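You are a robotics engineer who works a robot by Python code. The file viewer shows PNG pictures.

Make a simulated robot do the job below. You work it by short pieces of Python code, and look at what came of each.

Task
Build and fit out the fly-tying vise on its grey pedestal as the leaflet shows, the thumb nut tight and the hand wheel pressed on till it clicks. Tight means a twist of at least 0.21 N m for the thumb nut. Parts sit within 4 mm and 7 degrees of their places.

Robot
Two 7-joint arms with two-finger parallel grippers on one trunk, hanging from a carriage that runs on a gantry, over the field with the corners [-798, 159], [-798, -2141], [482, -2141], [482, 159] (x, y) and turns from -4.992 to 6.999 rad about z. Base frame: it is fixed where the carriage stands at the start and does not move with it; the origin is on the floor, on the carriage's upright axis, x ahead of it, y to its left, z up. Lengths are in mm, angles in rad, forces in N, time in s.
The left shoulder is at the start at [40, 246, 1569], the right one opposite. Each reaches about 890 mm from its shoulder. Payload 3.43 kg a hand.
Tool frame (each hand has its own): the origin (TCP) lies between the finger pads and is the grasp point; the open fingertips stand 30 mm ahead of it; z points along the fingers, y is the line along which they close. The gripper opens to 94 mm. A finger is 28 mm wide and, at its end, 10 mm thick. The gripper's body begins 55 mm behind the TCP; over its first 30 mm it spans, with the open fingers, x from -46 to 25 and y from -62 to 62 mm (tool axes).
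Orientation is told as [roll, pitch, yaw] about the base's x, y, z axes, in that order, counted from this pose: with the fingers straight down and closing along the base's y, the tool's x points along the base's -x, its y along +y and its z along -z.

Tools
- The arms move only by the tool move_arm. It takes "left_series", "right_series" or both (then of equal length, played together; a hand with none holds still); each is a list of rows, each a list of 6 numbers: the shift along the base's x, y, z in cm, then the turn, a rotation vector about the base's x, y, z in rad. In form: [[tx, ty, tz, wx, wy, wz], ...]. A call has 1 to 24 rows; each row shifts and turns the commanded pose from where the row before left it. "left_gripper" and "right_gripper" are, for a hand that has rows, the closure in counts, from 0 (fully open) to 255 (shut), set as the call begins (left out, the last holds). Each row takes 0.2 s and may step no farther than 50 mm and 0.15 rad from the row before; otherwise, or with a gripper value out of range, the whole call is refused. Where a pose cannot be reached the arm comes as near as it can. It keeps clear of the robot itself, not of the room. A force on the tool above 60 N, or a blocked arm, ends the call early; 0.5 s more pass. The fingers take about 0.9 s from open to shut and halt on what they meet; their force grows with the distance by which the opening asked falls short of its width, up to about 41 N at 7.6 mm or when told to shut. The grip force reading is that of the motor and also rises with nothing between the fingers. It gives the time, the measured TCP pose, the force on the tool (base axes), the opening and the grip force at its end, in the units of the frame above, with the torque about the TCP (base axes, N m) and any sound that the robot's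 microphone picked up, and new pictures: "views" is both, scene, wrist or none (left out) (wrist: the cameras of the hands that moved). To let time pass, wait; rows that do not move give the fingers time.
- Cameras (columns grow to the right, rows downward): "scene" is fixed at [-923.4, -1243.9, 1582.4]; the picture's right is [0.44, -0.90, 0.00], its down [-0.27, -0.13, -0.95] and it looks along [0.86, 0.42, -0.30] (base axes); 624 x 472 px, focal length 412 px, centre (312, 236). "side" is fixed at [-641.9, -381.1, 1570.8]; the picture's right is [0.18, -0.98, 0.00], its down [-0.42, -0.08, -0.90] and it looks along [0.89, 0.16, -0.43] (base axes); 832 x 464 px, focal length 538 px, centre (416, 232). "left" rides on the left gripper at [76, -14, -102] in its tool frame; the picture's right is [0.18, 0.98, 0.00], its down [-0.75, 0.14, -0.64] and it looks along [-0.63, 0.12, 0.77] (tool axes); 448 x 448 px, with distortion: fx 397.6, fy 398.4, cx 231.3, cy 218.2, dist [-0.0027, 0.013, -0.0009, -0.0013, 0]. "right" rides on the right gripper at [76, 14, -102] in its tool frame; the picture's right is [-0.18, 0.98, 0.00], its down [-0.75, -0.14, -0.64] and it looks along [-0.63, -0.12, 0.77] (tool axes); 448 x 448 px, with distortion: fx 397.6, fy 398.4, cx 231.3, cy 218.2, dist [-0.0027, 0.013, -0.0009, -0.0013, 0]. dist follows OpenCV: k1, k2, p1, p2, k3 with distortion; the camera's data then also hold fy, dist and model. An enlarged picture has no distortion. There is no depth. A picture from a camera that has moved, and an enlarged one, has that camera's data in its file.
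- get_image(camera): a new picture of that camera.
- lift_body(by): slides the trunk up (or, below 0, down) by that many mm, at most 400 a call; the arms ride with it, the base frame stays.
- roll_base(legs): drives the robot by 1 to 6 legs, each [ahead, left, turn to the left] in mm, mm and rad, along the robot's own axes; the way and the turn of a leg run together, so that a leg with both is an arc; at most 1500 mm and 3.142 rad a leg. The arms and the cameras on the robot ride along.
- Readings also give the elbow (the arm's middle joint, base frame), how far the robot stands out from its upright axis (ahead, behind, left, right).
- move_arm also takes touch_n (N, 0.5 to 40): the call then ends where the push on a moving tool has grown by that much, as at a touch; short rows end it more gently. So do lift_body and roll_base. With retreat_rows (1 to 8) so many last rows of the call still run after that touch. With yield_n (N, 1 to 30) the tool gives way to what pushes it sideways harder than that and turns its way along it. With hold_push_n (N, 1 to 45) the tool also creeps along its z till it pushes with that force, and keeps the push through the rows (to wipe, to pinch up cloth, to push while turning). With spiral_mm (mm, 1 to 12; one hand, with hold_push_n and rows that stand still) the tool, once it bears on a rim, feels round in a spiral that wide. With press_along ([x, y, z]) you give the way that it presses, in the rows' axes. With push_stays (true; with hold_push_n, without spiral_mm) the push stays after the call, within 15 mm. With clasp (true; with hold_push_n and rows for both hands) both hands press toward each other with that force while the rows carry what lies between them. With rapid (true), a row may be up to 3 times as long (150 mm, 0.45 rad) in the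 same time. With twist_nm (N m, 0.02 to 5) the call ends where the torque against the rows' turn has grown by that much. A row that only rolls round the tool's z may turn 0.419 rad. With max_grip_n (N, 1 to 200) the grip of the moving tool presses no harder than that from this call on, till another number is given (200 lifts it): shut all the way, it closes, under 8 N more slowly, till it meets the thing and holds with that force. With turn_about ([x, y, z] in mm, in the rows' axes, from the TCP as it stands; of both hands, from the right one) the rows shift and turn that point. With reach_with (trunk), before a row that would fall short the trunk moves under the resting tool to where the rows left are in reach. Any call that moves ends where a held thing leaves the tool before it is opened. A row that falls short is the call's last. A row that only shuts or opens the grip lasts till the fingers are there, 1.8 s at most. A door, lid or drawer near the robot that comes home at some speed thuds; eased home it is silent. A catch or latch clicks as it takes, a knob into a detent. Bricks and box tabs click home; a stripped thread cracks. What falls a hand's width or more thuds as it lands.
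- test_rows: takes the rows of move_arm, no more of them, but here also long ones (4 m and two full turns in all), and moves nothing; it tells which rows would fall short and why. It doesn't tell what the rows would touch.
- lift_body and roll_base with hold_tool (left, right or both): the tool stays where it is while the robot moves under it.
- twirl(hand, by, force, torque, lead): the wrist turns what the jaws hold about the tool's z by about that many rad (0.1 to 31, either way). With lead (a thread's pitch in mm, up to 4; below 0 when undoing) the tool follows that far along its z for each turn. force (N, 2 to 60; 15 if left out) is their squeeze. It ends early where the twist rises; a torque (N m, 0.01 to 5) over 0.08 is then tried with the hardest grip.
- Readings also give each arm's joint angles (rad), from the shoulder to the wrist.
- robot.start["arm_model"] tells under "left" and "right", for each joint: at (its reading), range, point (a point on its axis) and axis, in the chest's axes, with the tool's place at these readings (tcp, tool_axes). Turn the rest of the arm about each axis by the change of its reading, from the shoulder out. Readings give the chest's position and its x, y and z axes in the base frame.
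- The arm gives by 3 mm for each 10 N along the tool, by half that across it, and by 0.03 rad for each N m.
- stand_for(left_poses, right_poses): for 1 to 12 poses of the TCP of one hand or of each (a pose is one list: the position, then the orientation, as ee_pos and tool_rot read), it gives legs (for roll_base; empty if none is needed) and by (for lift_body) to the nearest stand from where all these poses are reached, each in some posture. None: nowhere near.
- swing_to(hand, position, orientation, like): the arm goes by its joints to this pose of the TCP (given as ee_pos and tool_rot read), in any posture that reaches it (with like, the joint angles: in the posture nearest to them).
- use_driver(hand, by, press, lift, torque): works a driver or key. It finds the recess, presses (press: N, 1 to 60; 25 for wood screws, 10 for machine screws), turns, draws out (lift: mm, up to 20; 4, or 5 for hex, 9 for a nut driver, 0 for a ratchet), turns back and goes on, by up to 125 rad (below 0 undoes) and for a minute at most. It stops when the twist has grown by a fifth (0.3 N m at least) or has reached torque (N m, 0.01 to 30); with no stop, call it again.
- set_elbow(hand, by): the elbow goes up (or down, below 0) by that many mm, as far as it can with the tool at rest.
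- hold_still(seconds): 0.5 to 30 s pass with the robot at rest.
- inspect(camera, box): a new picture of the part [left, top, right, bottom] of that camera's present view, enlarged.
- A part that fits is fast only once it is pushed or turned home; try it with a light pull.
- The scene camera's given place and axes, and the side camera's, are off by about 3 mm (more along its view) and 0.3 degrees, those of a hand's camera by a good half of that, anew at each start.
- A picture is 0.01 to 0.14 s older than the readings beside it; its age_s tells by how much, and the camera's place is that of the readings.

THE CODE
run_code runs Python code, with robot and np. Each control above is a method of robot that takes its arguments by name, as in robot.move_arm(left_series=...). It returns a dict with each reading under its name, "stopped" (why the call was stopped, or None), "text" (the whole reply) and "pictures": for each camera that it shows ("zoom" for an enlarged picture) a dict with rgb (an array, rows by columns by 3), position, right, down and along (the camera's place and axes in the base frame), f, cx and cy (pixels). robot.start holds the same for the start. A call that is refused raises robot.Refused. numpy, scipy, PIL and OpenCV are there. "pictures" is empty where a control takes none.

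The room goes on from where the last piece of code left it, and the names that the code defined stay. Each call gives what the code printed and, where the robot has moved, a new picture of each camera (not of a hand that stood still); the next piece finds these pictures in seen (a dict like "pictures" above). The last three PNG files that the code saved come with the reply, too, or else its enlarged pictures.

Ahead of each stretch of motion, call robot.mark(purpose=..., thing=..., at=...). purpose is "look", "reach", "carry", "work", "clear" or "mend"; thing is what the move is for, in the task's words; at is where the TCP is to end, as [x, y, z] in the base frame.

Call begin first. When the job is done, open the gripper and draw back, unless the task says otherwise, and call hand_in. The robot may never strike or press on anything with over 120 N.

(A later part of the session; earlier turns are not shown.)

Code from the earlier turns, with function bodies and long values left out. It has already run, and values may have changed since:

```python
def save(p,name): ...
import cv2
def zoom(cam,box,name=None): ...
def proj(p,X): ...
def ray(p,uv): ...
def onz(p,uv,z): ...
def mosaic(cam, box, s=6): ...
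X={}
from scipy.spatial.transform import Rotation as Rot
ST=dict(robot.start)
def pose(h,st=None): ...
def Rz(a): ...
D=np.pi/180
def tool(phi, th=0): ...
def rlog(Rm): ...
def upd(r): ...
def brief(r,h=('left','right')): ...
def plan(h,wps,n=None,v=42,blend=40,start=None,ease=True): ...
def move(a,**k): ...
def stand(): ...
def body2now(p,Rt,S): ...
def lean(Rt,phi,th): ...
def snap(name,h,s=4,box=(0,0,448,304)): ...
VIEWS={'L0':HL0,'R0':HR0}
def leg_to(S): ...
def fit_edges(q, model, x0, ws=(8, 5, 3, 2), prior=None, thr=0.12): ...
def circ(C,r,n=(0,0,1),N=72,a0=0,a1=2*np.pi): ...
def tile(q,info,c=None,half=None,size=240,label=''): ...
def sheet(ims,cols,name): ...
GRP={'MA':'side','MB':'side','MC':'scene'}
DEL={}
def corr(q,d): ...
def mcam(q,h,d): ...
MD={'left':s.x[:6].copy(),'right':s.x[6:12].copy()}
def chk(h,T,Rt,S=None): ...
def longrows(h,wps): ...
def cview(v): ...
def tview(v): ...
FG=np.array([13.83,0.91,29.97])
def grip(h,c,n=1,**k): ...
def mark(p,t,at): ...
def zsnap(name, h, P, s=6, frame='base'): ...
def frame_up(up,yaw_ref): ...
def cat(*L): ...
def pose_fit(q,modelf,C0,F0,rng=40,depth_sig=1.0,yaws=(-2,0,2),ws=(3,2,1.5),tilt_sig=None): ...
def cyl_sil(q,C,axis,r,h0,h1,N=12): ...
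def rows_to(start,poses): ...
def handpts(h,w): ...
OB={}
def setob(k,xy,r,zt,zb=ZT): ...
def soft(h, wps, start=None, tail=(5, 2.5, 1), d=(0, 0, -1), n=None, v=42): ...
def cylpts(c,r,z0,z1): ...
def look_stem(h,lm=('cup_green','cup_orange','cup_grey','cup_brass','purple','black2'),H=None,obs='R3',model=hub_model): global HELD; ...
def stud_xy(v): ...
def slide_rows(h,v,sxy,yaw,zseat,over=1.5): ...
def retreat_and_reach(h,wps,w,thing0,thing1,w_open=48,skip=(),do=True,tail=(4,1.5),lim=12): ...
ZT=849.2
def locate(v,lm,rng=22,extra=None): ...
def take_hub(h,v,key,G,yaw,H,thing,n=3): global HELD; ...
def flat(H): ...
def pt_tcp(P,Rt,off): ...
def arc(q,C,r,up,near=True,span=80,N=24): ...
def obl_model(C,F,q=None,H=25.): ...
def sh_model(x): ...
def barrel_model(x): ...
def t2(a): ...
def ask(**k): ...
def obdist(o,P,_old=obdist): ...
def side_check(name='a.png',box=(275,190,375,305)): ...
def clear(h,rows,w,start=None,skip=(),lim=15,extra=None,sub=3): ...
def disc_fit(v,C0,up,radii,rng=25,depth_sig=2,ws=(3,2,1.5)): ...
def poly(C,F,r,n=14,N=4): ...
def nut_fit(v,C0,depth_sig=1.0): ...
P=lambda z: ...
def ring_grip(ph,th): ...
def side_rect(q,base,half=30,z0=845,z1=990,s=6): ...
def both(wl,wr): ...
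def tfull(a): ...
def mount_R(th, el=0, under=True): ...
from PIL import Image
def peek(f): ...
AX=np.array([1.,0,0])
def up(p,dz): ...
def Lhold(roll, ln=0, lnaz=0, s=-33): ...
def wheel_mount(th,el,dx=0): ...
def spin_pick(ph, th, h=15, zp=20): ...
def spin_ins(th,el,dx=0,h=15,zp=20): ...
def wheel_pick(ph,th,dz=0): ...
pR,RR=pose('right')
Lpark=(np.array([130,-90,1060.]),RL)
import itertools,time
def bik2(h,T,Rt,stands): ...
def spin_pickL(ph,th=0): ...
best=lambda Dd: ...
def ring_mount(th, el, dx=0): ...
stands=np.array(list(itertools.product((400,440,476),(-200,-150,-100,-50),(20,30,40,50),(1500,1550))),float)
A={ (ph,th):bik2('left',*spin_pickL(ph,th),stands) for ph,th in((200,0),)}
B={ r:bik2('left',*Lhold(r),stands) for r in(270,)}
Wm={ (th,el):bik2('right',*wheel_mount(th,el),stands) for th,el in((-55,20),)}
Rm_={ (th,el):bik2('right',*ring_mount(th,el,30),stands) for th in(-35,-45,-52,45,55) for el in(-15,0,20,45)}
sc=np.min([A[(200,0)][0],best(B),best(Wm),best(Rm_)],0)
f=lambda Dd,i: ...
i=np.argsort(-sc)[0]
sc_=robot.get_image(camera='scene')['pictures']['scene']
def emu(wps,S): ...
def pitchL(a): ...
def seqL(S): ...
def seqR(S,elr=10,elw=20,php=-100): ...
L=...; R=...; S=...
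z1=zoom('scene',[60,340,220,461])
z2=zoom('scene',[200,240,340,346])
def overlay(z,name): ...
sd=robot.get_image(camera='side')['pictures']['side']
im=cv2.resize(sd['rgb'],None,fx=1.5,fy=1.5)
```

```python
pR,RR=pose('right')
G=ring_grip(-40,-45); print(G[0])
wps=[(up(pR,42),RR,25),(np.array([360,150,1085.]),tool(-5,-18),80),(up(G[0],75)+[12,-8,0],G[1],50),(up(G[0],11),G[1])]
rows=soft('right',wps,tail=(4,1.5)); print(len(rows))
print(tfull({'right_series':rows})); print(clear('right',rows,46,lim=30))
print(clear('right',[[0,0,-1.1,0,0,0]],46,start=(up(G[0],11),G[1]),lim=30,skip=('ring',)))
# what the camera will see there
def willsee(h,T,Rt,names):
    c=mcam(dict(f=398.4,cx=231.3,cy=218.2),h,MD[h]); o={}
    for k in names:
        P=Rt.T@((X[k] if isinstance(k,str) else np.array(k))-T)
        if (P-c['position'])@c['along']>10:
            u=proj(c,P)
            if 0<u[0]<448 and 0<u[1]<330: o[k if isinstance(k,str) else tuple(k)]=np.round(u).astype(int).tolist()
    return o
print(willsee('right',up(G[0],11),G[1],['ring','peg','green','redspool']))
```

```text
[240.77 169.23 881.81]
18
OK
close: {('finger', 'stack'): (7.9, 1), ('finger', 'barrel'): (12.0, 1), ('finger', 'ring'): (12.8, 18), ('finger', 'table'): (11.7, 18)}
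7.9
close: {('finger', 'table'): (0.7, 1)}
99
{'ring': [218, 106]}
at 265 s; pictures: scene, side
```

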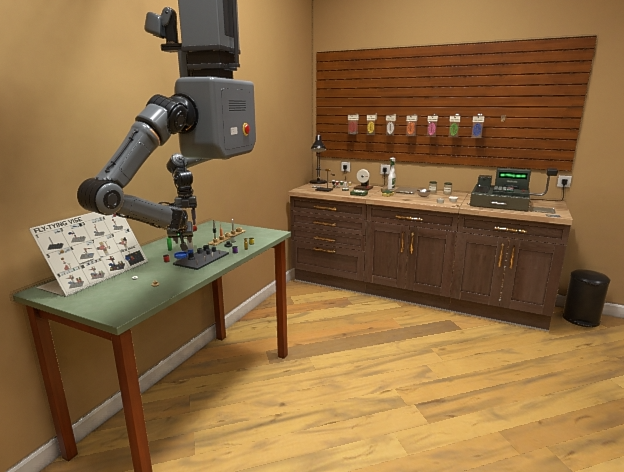

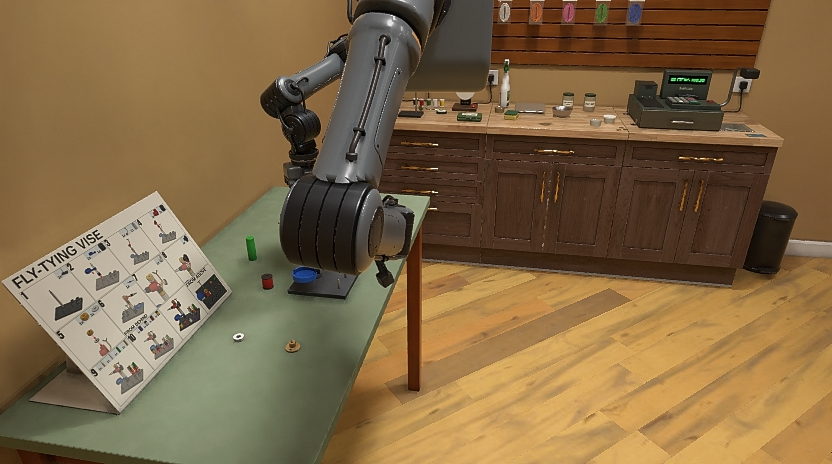

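```python
wps=[(up(pR,52),RR,25),(np.array([360,150,1090.]),tool(-5,-18),80),(up(G[0],75)+[12,-8,0],G[1],50),(up(G[0],11),G[1])]
rows=soft('right',wps,tail=(4,1.5)); ok=tfull({'right_series':rows}); c=clear('right',rows,46,lim=20); print(ok,c,len(rows))
if ok=='OK' and c>7:
    mark('reach','white ring',up(G[0],11)); r=move({'right_series':rows})
    print(pose('right')[0]-up(G[0],11), rlog(pose('right')[1]@G[1].T), ST['right_elbow'], ST['chest position'])
    q=zsnap('R21z','right',X['ring'],s=4); save(q,'a.png')
```

```text
close: {('finger', 'stack'): (7.9, 1), ('finger', 'barrel'): (11.7, 1), ('finger', 'ring'): (12.8, 19), ('finger', 'table'): (11.7, 19)}
OK 7.9 19
t 269.4 stopped: None
  right [241.1, 172.2, 893.3] [0.003, -0.785, 2.442] F [-0.3, -0.8, 0.6] T [0.04, 0.05, 0.02] open 46.3 0.0 q [0.517, 0.23, -1.681, 1.121, 0.199, -0.405, 0.96]
  > right joints allow a turn about the tool's z of: [3.142, -4.887]
[0.33 2.97 0.49] [-0.  0.  0.] [618.0, 18.5, 1253.6] [359.3, -225.8, 1548.7]
at 269 s; pictures: scene, right, side, a.png
```

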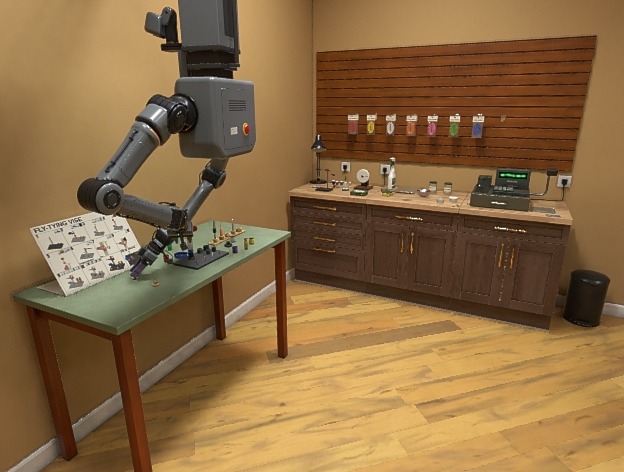

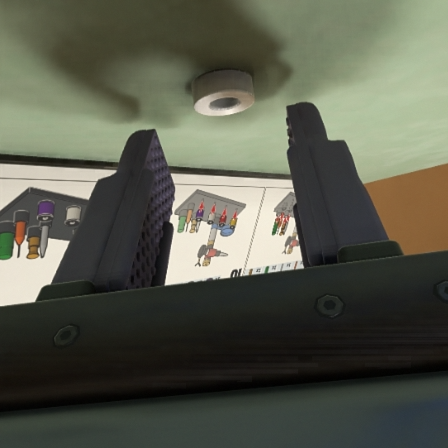

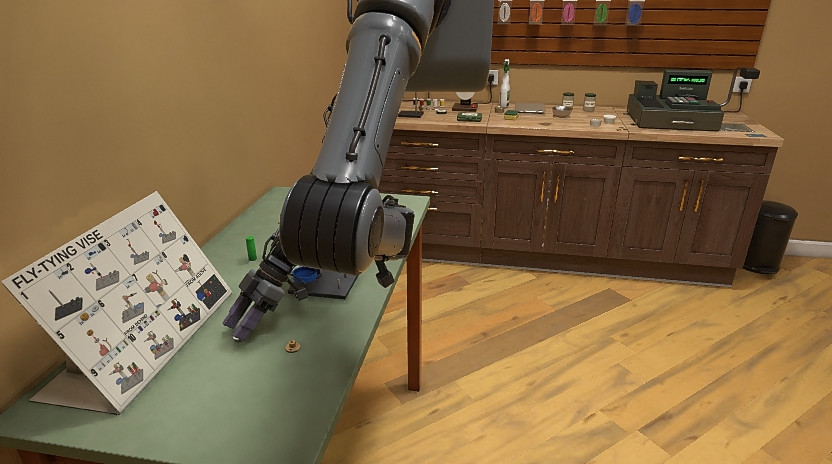

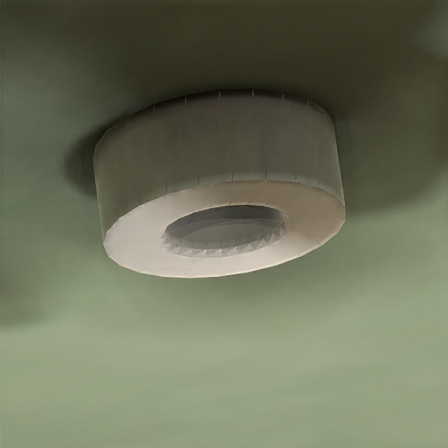

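```python
t,Rm=pose('right'); q=tview('R21z'); upt=Rm.T@[0,0,1.]; C0=Rm.T@(X['ring']-t)
def ring_model(q,r=11,h=8):
    def f(C,F):
        u=F[:,2]; return cat(circ(C,r,u,60),arc(q,C-h*u,r,u,True,80,24),cyl_sil(q,C,u,r,-h+1,-1,6))
    return f
for ds in (0.3,3):
    C,F,info=pose_fit(q,ring_model(q),C0,frame_up(upt,[0,1,0]),rng=40,depth_sig=ds,yaws=(0,),ws=(5,3,2))
    print('tool',C,'expected',C0,'base diff',Rm@(C-C0),info['inl'])
sheet([tile(q,info,size=500)],1,'a.png')
# along the ray: which distance does the size give?
print(np.linalg.norm(C-q['position']),np.linalg.norm(C0-q['position']))
M=mosaic('side',[215,300,275,350]); Ms=dict(M); 
qs=corr(M,DEL['side']); im=M['rgb'].copy()
for s in(1,-1):
    for P in ([14,s*24,30],[-14,s*24,30],[14,s*33,30],[-14,s*33,30]):
        u=proj(qs,t+Rm@np.array(P,float)); cv2.circle(im,(int(u[0]),int(u[1])),1,(255,0,0),-1)
for p in proj(qs,circ(X['ring'],11,N=16)[0]): cv2.circle(im,(int(p[0]),int(p[1])),1,(0,0,255),-1)
Image.fromarray(im).resize((im.shape[1]*2,im.shape[0]*2),Image.LANCZOS).save('b.png')
```

```text
tool [16.37  2.23 34.41] expected [17.62  2.4  33.3 ] base diff [-1.17  1.21  0.1 ] 0.9583333333333334
tool [16.37  2.23 34.4 ] expected [17.62  2.4  33.3 ] base diff [-1.16  1.2   0.1 ] 0.9583333333333334
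149.29337447929754 147.77839629181835
at 269 s; pictures: a.png, b.png
```

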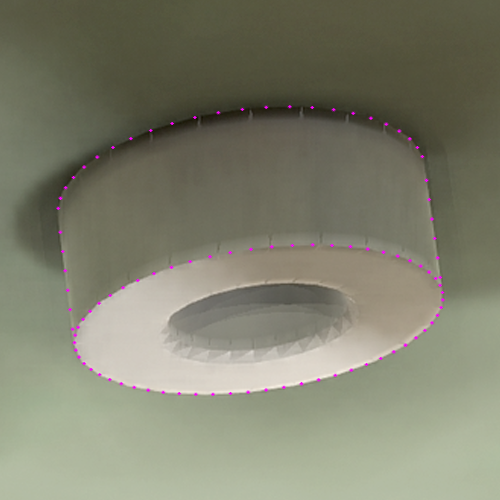

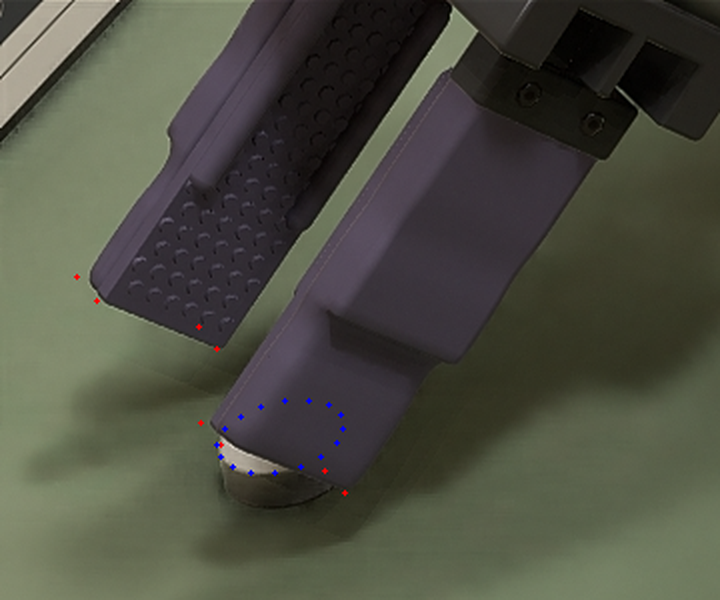

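```python
des=np.array([14,0,30.])+6.4*upt; sh=Rm@(C-des); print(sh)
rows=[[sh[0]/10,sh[1]/10,sh[2]*0.45/10,0,0,0],[0,0,sh[2]*0.35/10,0,0,0],[0,0,sh[2]*0.2/10,0,0,0]]
mark('reach','white ring',t+sh); r=move({'right_series':rows},touch_n=4)
t,Rm=pose('right'); q0=zsnap('R22z','right',des,s=4,frame='tool'); q=tview('R22z'); upt=Rm.T@[0,0,1.]
C,F,info=pose_fit(q,ring_model(q),des,frame_up(upt,[0,1,0]),rng=40,depth_sig=1,yaws=(0,),ws=(5,3,2)); print(C,Rm@(C-des),info['inl'])
sheet([tile(q,info,size=500)],1,'a.png')
if r['stopped'] is None and abs((Rm@(C-des))[2])<1.2 and np.linalg.norm(C-des)<2.5:
    grip('right',255,max_grip_n=25)
    q0=zsnap('gR22','right',des,s=4,frame='tool'); save(q0,'b.png')
```

```text
[ -2.54  -0.8  -11.18]
t 270.4 stopped: None
  right [238.7, 169.9, 883.6] [0.003, -0.785, 2.442] F [-0.9, 0.4, 0.8] T [0.0, -0.01, -0.03] open 46.3 0.1 q [0.504, 0.201, -1.682, 1.063, 0.208, -0.379, 0.958]
  > right joints allow a turn about the tool's z of: [3.142, -4.887]
[ 9.92 -0.97 26.71] [ 0.2   1.11 -1.19] 0.9166666666666666
t 271.8 stopped: None
  right [238.6, 169.9, 883.6] [0.003, -0.785, 2.442] F [0.7, 0.8, -0.6] T [-0.03, 0.0, 0.02] open 20.9 23.9 q [0.504, 0.199, -1.681, 1.063, 0.208, -0.379, 0.958]
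  > right joints allow a turn about the tool's z of: [3.142, -4.887]
at 272 s; pictures: scene, right, side, a.png, b.png
```

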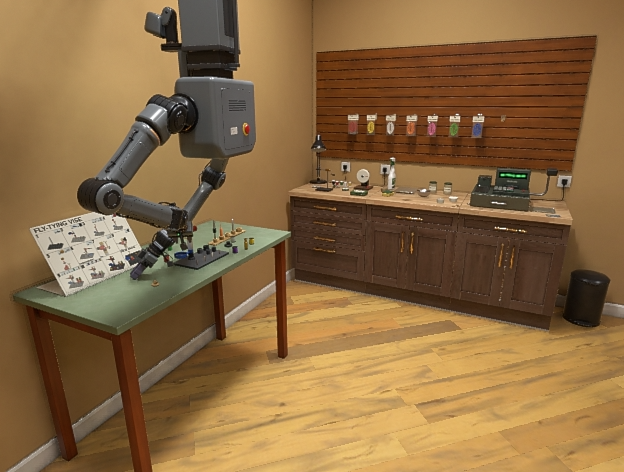

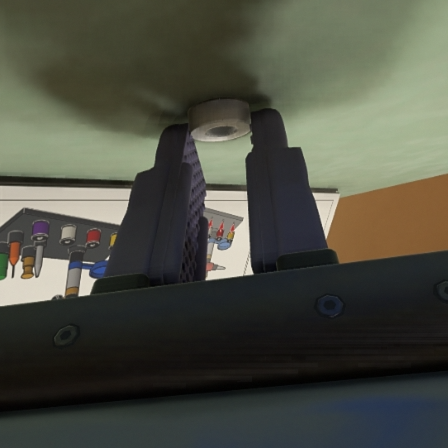

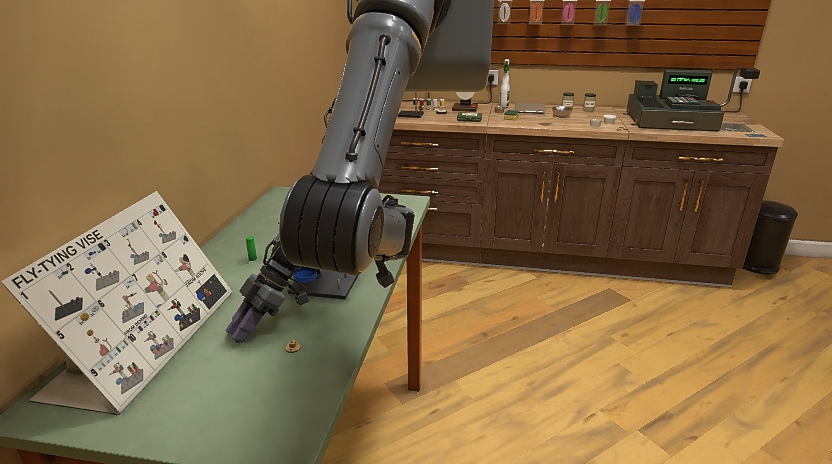

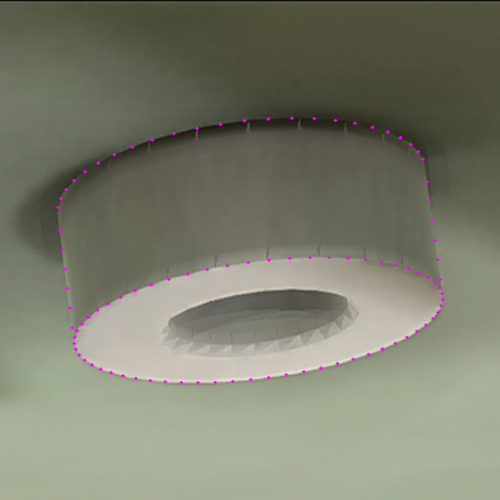

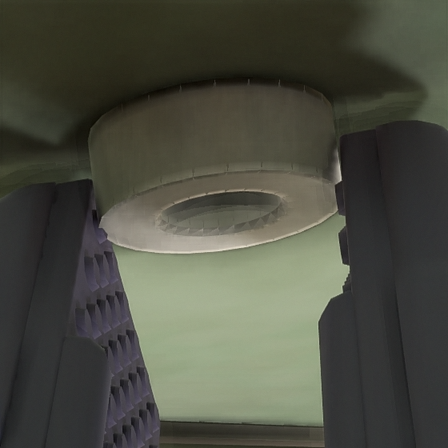

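```python
OB.pop('ring',None)
S1=(450,-135,29,stand()[3])
pR,RR=pose('right'); pL,RL=pose('left')
PK=spin_pickL(190); Lpre=body2now(np.r_[PK[0][:2],1072],PK[1],S1); print(Lpre[0],PK[0])
rowsR=plan('right',[(up(pR,60)+[8,-5,0],RR,40),(np.array([330,110,1070.]),RR,60),(np.array([410,45,1118.]),RR)])
rowsL=plan('left',[(np.array([185,-10,1075.]),lean(tool(235,0),55,25),70),Lpre])
print(len(rowsR),len(rowsL))
Z=[0.]*6
def join(l,r,dl=0,dr=0):
    l=[Z]*dl+list(l); r=[Z]*dr+list(r); n=max(len(l),len(r))
    return {'left_series':l+[Z]*(n-len(l)),'right_series':r+[Z]*(n-len(r))}
def traj(h,rows,start=None):
    p,Rm=start or pose(h); out=[(p,Rm)]
    for r in rows:
        p=p+np.array(r[:3])*10; Rm=Rot.from_rotvec(r[3:]).as_matrix()@Rm; out.append((p,Rm))
    return out
from scipy.spatial import cKDTree
def handgap(a,wl,wr,sl=None,sr=None):
    PL=np.vstack(list(handpts('left',wl).values())); PR=np.vstack(list(handpts('right',wr).values())); o=[]
    for (p,A),(q_,B) in zip(traj('left',a['left_series'],sl),traj('right',a['right_series'],sr)):
        o.append(int(cKDTree(PL@A.T+p).query(PR@B.T+q_)[0].min()))
    return o
a=join(rowsL,rowsR,dl=2); print(tfull(a)); print(handgap(a,42,21))
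print(clear('right',rowsR,21,lim=30),clear('left',rowsL,42,lim=30))
def base_sweep(S,starts,ws,lim=30,skip=()):
    s0=stand(); leg=leg_to(S); print('leg',leg); N=30
    for h,(p,Rm) in starts.items():
        x,y,th=s0[0],s0[1],s0[2]*D; pb=Rz(-th)@(p-[x,y,0]); Rb=Rz(-th)@Rm; ps=[]
        for i in range(N):
            v=Rz(th+leg[2]/N/2)@[leg[0]/N,leg[1]/N,0]; x+=v[0]; y+=v[1]; th+=leg[2]/N
            ps.append((Rz(th)@pb+[x,y,0],Rz(th)@Rb))
        print(h,'ends',ps[-1][0],'min clear',clear(h,rows_to((p,Rm),ps),ws[h],start=(p,Rm),lim=lim,sub=1,skip=skip))
    print('base ends',x,y,th/D); return leg
leg=base_sweep(S1,{'left':traj('left',rowsL)[-1],'right':traj('right',rowsR)[-1]},{'left':42,'right':21},lim=60)
```

```text
[ 186.54  180.86 1072.  ] [771.3 168.1 946.5]
10 11
OK
[70, 66, 66, 70, 71, 84, 98, 85, 98, 117, 136, 145, 155, 162]
close: {('finger', 'table'): (8.8, 1)}
close: {}
99 99
leg [129.26340892475727, -44.16410749196222, -1.2158545169216444]
close: {('finger', 'fork'): (50.5, 16)}
left ends [ 771.2   168.22 1072.  ] min clear 50.5
close: {('finger', 'stack'): (39.2, 7), ('finger', 'barrel'): (55.8, 6)}
right ends [ 721.46  -88.52 1118.  ] min clear 39.2
base ends 449.98059911966016 -134.968155677352 29.016178098299033
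at 272 s; pictures: scene, side
```

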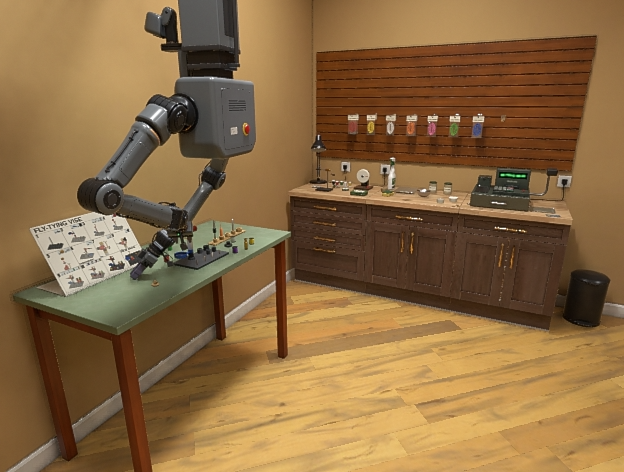

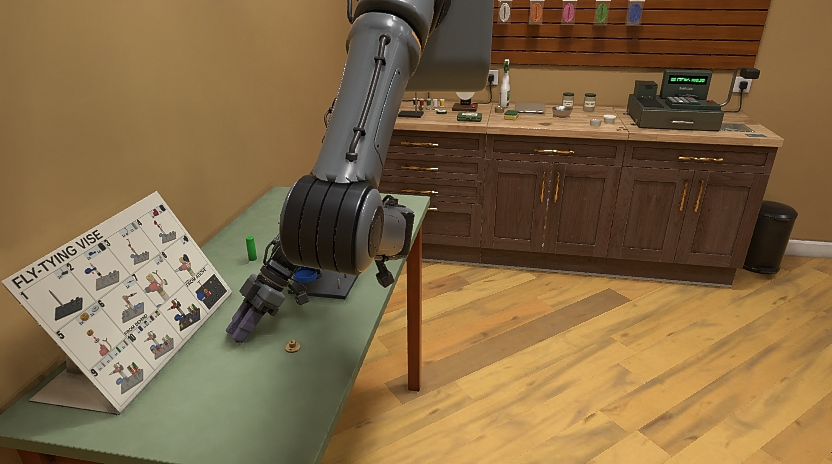

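```python
mark('carry','white ring',[410,45,1118]); r=move(a)
print(ST['left_elbow'],ST['right_elbow'],ST['stands out'],stand())
for h in('left','right'):
    e=np.array(ST[h+'_elbow']); s0=stand(); eb=Rz(-s0[2]*D)@(e-[s0[0],s0[1],0]); print(h,'elbow body',eb,'at S1',Rz(S1[2]*D)@eb+[S1[0],S1[1],0],'radius',np.hypot(*eb[:2]))
q0=zsnap('hR22','right',des,s=4,frame='tool'); save(q0,'b.png')
```

```text
t 274.9 stopped: None
  left [187.3, 181.3, 1071.3] [0.005, -0.002, 1.387] F [0.6, -0.5, 0.5] T [0.01, 0.0, -0.01] open 41.6 0.0 q [1.173, 0.436, -1.688, 1.581, -1.283, -0.365, 2.351]
  right [411.5, 42.6, 1119.1] [0.003, -0.785, 2.442] F [0.1, 0.6, 0.0] T [0.0, -0.02, -0.01] open 20.9 24.3 q [0.487, 1.009, -1.813, 2.356, 0.548, -0.782, 0.553]
  > left joints allow a turn about the tool's z of: [5.76, -0.698]
  > right joints allow a turn about the tool's z of: [2.443, -3.665]
[-47.4, 45.6, 1421.0] [849.1, -20.7, 1363.7] [518.0, 94.0, 432.0, 588.0] (358.9, -226.3, np.float64(98.68517457122392), 1549.0)
left elbow body [ 330.14  360.58 1421.  ] at S1 [ 563.93  340.43 1421.  ] radius 488.8857739799758
right elbow body [ 129.22 -515.63 1363.7 ] at S1 [ 813.   -523.33 1363.7 ] radius 531.5706914418815
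at 275 s; pictures: scene, right, left, side, b.png
```

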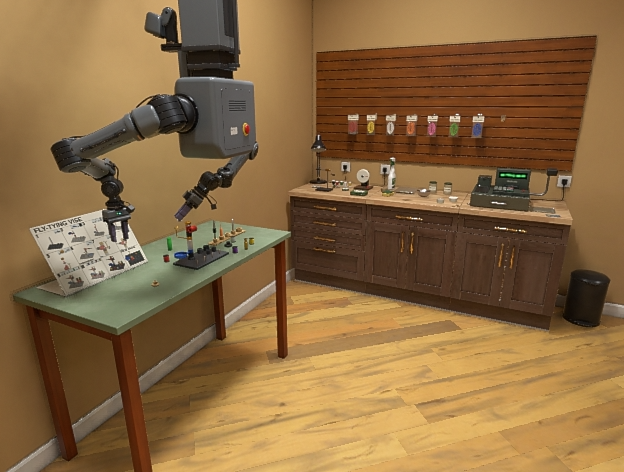

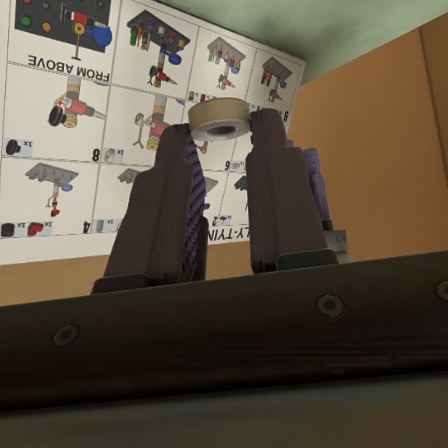

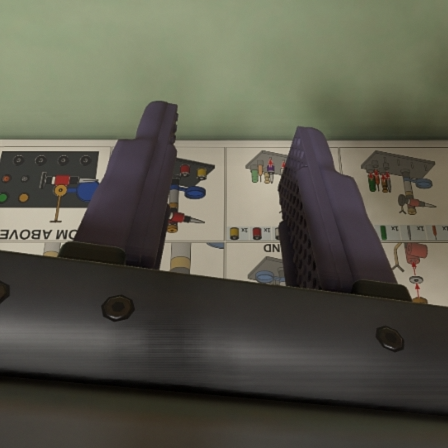

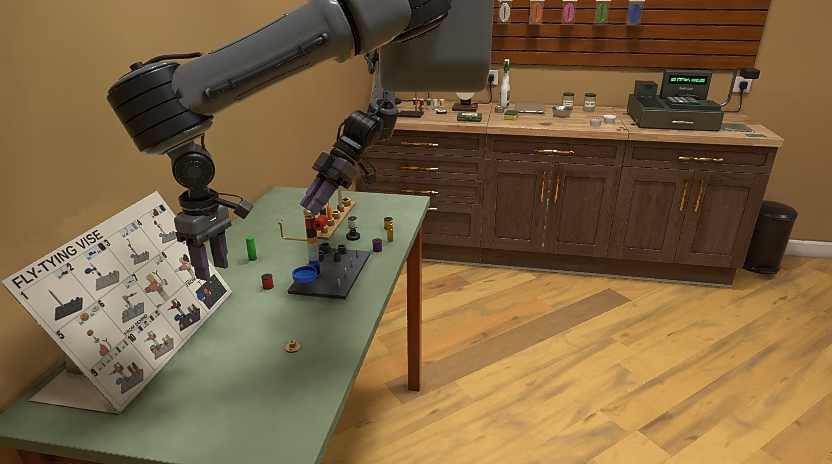

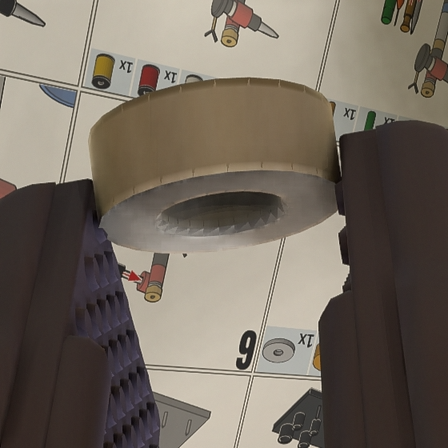

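```python
z=zoom('right',[0,0,125,125]); Image.fromarray(z['rgb'][::-1,::-1]).resize((896,896),Image.LANCZOS).save('a.png')
z=zoom('right',[115,0,240,125]); Image.fromarray(z['rgb'][::-1,::-1]).resize((896,896),Image.LANCZOS).save('b.png')
M=side_check('c.png')
```

```text
corner_nl (np.int64(0), np.int64(0)) 0.97; corner_nr (np.int64(0), np.int64(0)) 0.95; corner_fr (np.int64(0), np.int64(0)) 0.98; pin1 (np.int64(0), np.int64(0)) 0.55;
at 275 s; pictures: a.png, b.png, c.png
```

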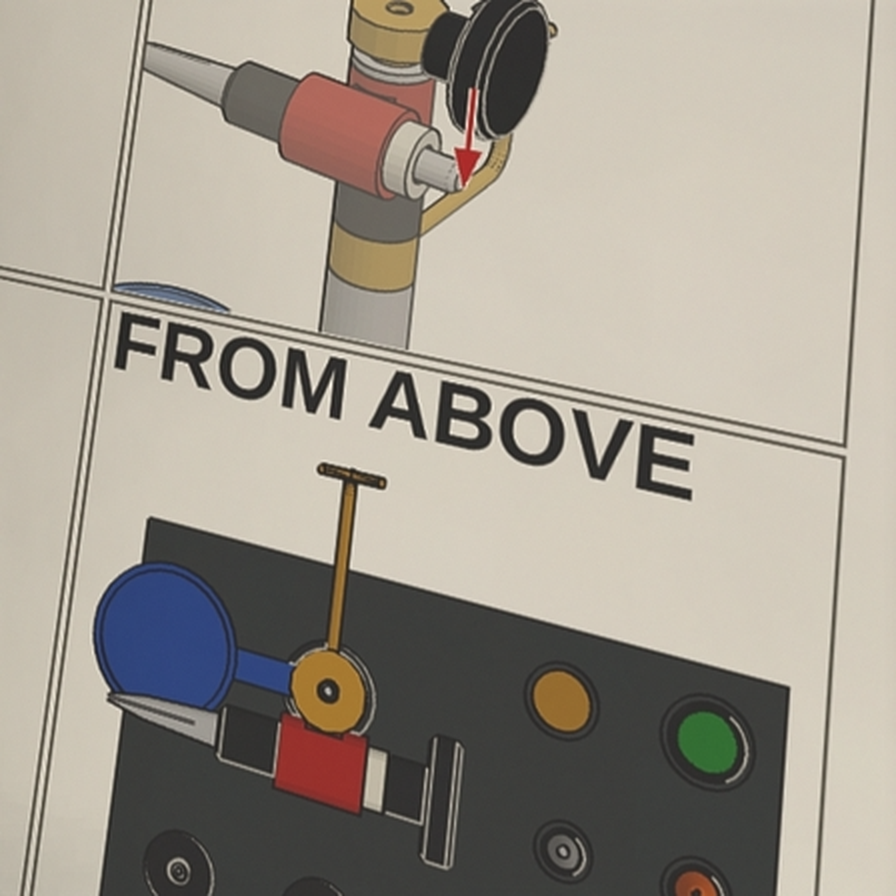

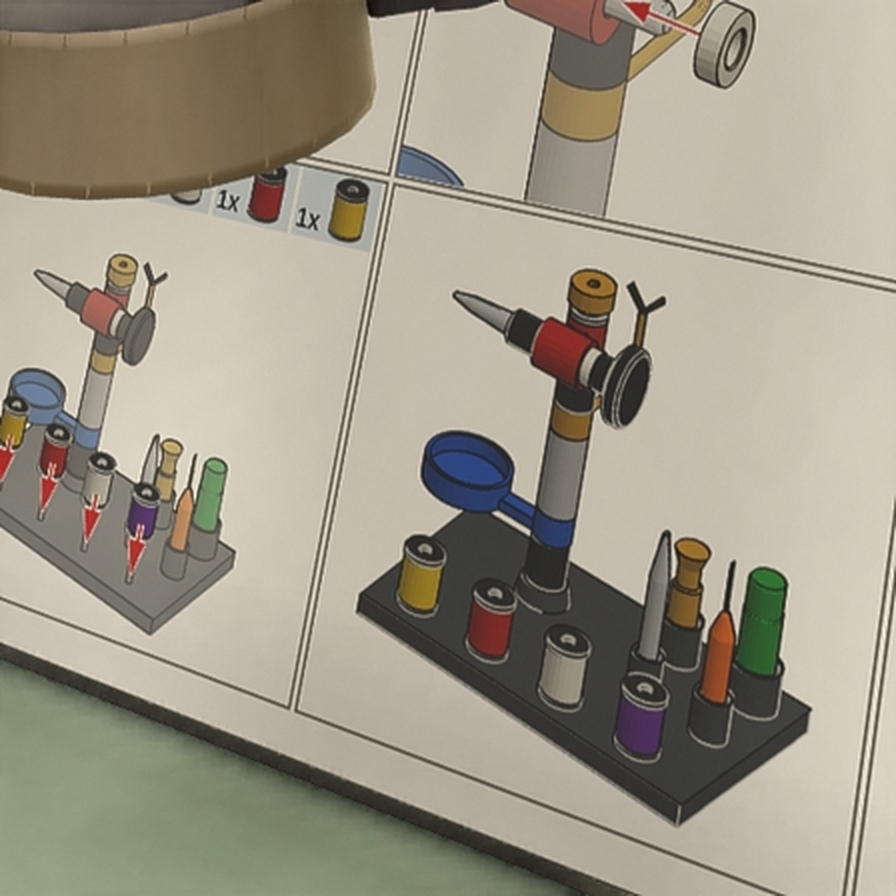

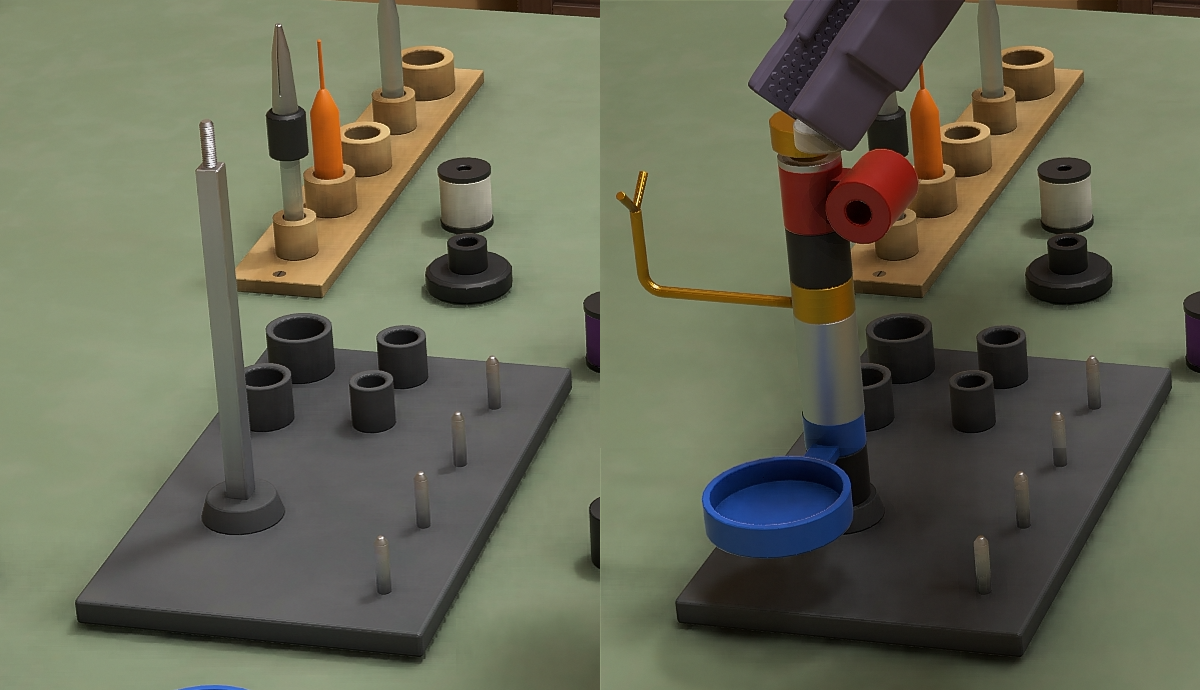

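```python
VIEWS['Ms1']=M; GRP['Ms1']='side'; qs=cview('Ms1')
STEM0=np.array([502.7,98.9,0])
def barrel_frame(yaw,z=1016.8,off=26.0,st=STEM0):
    Rb=Rz(yaw*D); return np.array([st[0],st[1],z])+Rb@[0,-off,0],Rb[:,0]
def barrel_model(q,c,ax,rh=5.6,L=17.0,rb=14.0,side=-1):
    n=c+side*L*ax; f=c-side*L*ax
    return cat(circ(n,rb,ax,48),circ(n,rh,ax,24),cyl_sil(q,c,ax,rb,-L+2,L-2,10),arc(q,f,rb,ax,True,75,20))
x,info=fit_edges(qs,lambda x:barrel_model(qs,barrel_frame(x[0],x[1])[0]+[0,x[2],0],barrel_frame(x[0])[1],rh=x[3]),[0,1016.8,0,5.6],ws=(4,3,2,1.5),prior=[5,1,1,0.5],thr=0.08)
print(x,info['inl']); sheet([tile(qs,info,size=700)],1,'a.png')
# cradle and tray yaw for the record
x2,i2=fit_edges(qs,lambda x:circ([502.7-66*np.cos(x[0]*D),98.9-66*np.sin(x[0]*D),x[1]],30),[0,911],ws=(6,3,2),prior=[5,1]); print('tray',x2,i2['inl'])
```

```text
[   0.46 1017.25    0.57    5.23] 0.9017857142857143
tray [ -0.53 911.54] 0.9583333333333334
at 275 s; pictures: a.png
```

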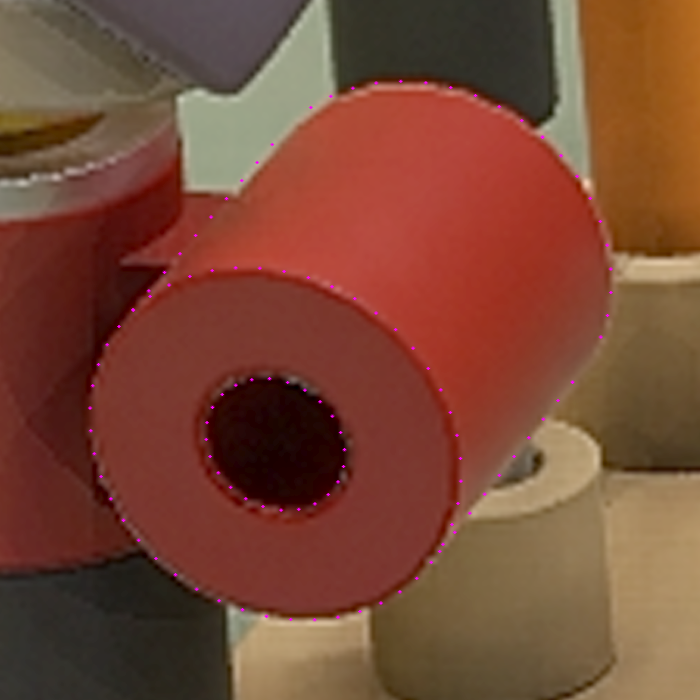

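```python
leg=base_sweep(S1,{'left':pose('left'),'right':pose('right')},{'left':42,'right':21},lim=45)
mark('reach','jaw spindle',[771,168,1072])
r=upd(robot.roll_base(legs=[leg])); brief(r); print(stand(),ST['robot x, y, heading'],ST['left_elbow'])
q=snap('L23','left',s=4); save(q,'a.png')
```

```text
leg [129.97738575476845, -44.16905116349026, -1.2158545169216444]
close: {}
left ends [ 772.53  167.6  1071.3 ] min clear 99
close: {('finger', 'stack'): (41.2, 7)}
right ends [ 720.39  -90.83 1119.1 ] min clear 41.2
base ends 449.9714208631414 -134.95902632808324 29.02184224969624
t 282.1 stopped: stopped in leg 1: the robot was blocked (the scanner: something stands in the base's way); the commanded pose is now the measured one
  left [649.8, 235.3, 1071.4] [-0.002, 0.004, 0.446] F [0.9, 0.5, 0.1] T [0.04, 0.01, 0.01] open 41.6 0.0 q [1.171, 0.44, -1.684, 1.578, -1.283, -0.358, 2.344]
  right [668.3, -26.2, 1120.5] [0.001, -0.786, 1.502] F [0.8, 0.4, -0.2] T [-0.03, -0.01, -0.01] open 20.9 23.3 q [0.489, 1.007, -1.813, 2.356, 0.548, -0.782, 0.553]
  > stops so far: 1
  > stopped in leg 1: the robot was blocked (the scanner: something stands in the base's way); the commanded pose is now the measured one
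(420.6, -144.6, np.float64(44.8055305575067), 1548.3) [420.7, -145.4, 0.779] [403.8, 347.6, 1421.4]
at 282 s; pictures: scene, right, left, side, a.png
```

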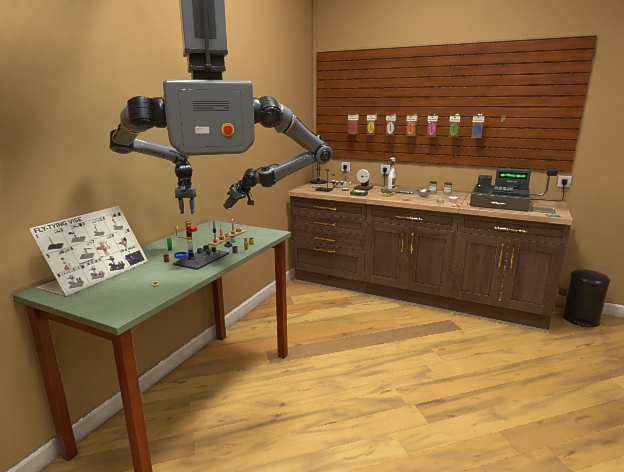

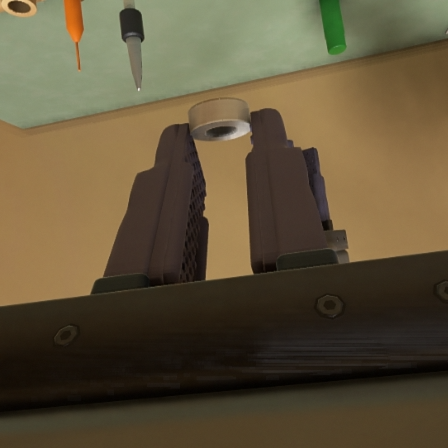

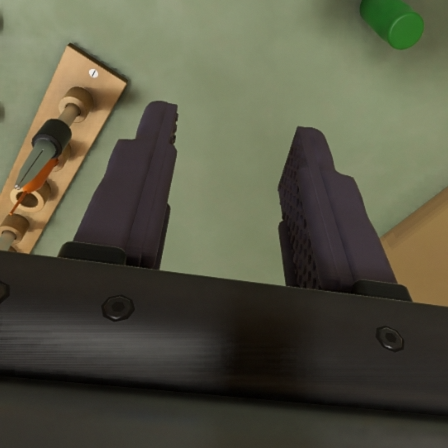

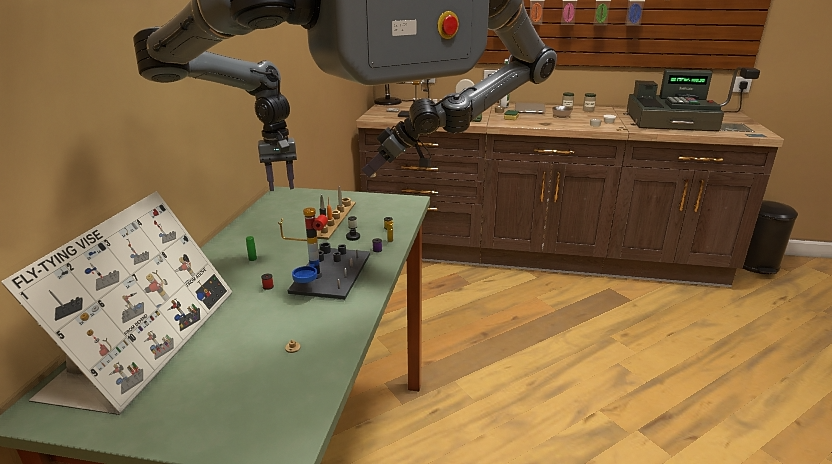

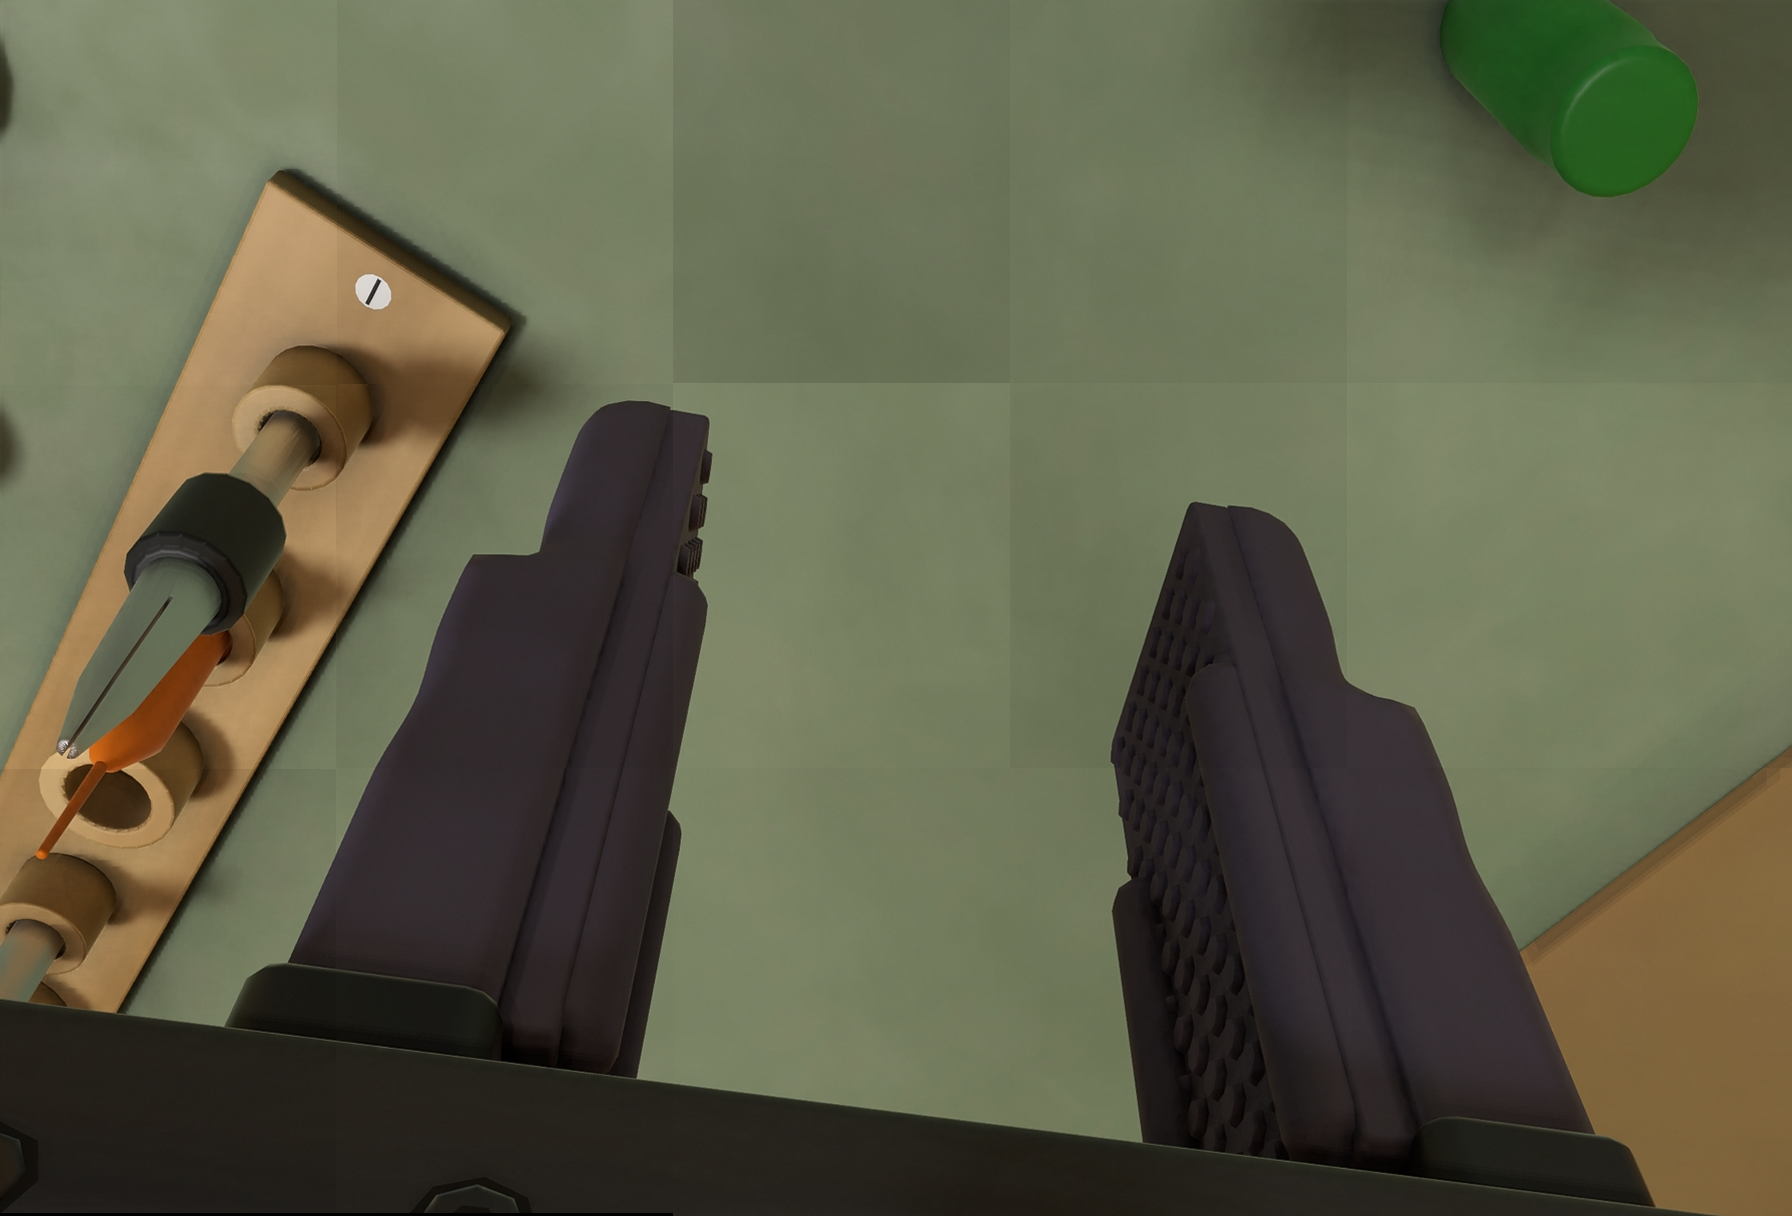

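```python
locate('L23',['green'],extra={'jawtip':(67,747),'orangetip':(41,855)})
qc=cview('L23')
for uv,r_ in(((170,600),6.3),((125,662),5.2)):
    d=ray(qc,uv); o=qc['position']-np.r_[X['jawtip'][:2],0]; A_=d[:2]@d[:2]; B_=o[:2]@d[:2]; C_=o[:2]@o[:2]-r_**2
    tt=(-B_-np.sqrt(B_*B_-A_*C_))/A_; P=o+tt*d; print('slit point',P,'azimuth',np.arctan2(P[1],P[0])/D)
S=stand()
for ph in(180,195):
    pk=spin_pickL(ph); H=Lhold(270)
    L=[(up(pk[0],90),pk[1]),pk,(up(pk[0],35),pk[1]),(np.array([720,130,1140.]),pitchL(60)),(np.array([560,90,1165.]),pitchL(85)),(np.array([430,75,1130.]),pitchL(90)),(H[0]-AX*68,H[1]),H]
    print(ph,tfull(longrows('left',L)), chk('left',*pk))
R=seqR(S); print(tfull(both([L[4],L[5],L[-1]],[pose('right')]*2+R)))
print([chk('right',*w)[0] for w in R])
```

```text
Traceback (most recent call last):
  File "code118", line 1, in <module>
    locate('L23',['green'],extra={'jawtip':(67,747),'orangetip':(41,855)})
    ~~~~~~^^^^^^^^^^^^^^^^^^^^^^^^^^^^^^^^^^^^^^^^^^^^^^^^^^^^^^^^^^^^^^^^
  File "code51", line 4, in locate
    auto_click(v,lm,rng)
    ~~~~~~~~~~^^^^^^^^^^
  File "code39", line 8, in auto_click
    else: sh,sc=score_search(q,*circ(X[k],RAD[k]),rng=rng)
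                                          ~~~^^^
KeyError: 'green'
at 282 s; pictures: none, as the robot has not moved
```

```python
try:
    locate('L23',[],extra={'jawtip':(67,747),'orangetip':(41,855),'green':(1624,120)})
except Exception as e: print('loc',repr(e))
qc=cview('L23')
for uv,r_ in(((170,600),6.3),((125,662),5.2)):
    d=ray(qc,uv); o=qc['position']-np.r_[X['jawtip'][:2],0]; A_=d[:2]@d[:2]; B_=o[:2]@d[:2]; C_=o[:2]@o[:2]-r_**2
    tt=(-B_-np.sqrt(B_*B_-A_*C_))/A_; P=o+tt*d; print('slit point',P,'azimuth',np.arctan2(P[1],P[0])/D)
S=stand()
for ph in(180,195):
    pk=spin_pickL(ph); H=Lhold(270)
    L=[(up(pk[0],90),pk[1]),pk,(up(pk[0],35),pk[1]),(np.array([720,130,1140.]),pitchL(60)),(np.array([560,90,1165.]),pitchL(85)),(np.array([430,75,1130.]),pitchL(90)),(H[0]-AX*68,H[1]),H]
    print(ph,tfull(longrows('left',L)), chk('left',*pk))
R=seqR(S); print(tfull(both([L[4],L[5],L[-1]],[pose('right')]*2+R)))
print([chk('right',*w)[0] for w in R])
```

```text
mounts [-1.1   0.05  1.23  1.05 -2.74 -0.76] [-0.3   1.77  0.1   0.01 -1.28 -1.64] [13.83  0.84 29.88]
L23 [-0.05  0.22 -0.2   0.36  0.25 -0.62] rms 0.42 {}
landmarks ['jawtip', 'orangetip', 'green'] tool [ 650.33  234.86 1071.57]
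slit point [ -6.28   0.52 948.28] azimuth 175.28752577742824
slit point [ -5.19   0.31 965.51] azimuth 176.53268865423442
180 OK (0.28, array([ 0.52, -0.12, -0.68,  0.8 , -0.71, -1.2 ,  0.55]))
195 OK (0.28, array([ 0.51, -0.12, -0.67,  0.81, -0.68, -1.22,  0.78]))
OK
[0.39, 0.38, 0.4, 0.39, 0.76, 0.67, 0.78, 0.43, 0.36]
at 282 s; pictures: scene, side
```

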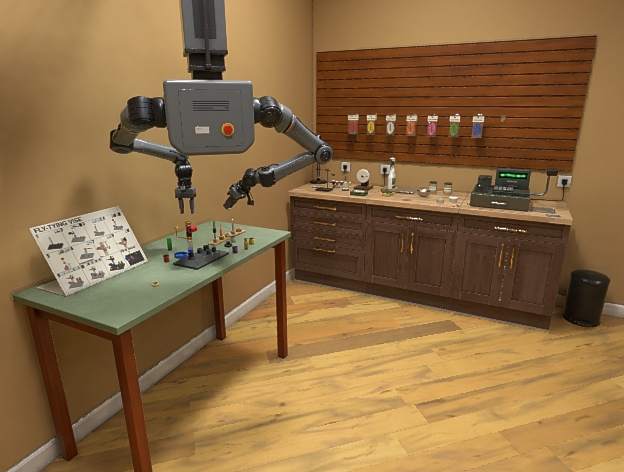

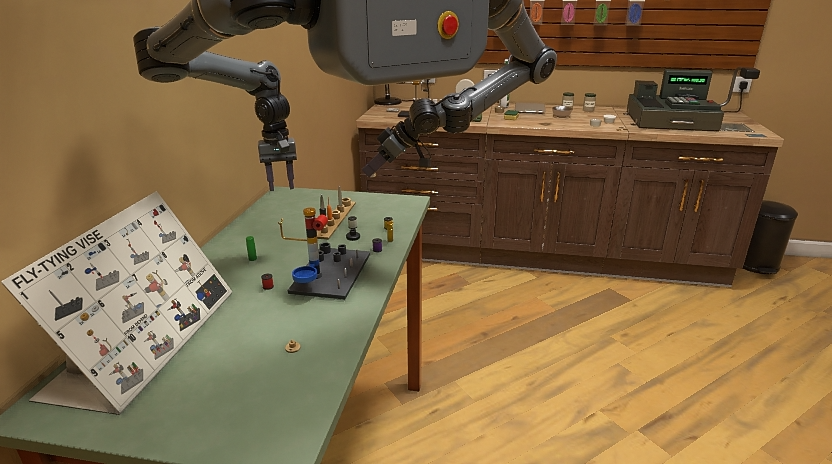

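```python
SP=np.r_[X['jawtip'][:2],913.5]
Rp=tool(178,0); Tp=SP+[0,0,32.5]
wps=[(np.array([765,172,1050.]),Rp,45),(up(Tp,9),Rp)]
rows=soft('left',wps,tail=(4,1.5)); ok=tfull({'left_series':rows}); c=clear('left',rows,42,lim=25); print(ok,c,len(rows))
if ok=='OK' and c>8:
    mark('reach','jaw spindle',up(Tp,9)); r=move({'left_series':rows})
    print(pose('left')[0]-up(Tp,9), rlog(pose('left')[1]@Rp.T), ST['left_elbow'], ST['chest position'])
    q=snap('L24','left',s=4,box=(112,0,336,304)); save(q,'a.png')
    q=snap('R24','right',s=4,box=(0,0,224,112)); save(q,'b.png')
```

```text
close: {('finger', 'jawtip'): (7.3, 6)}
OK 7.3 10
at 282 s; pictures: scene, side
```

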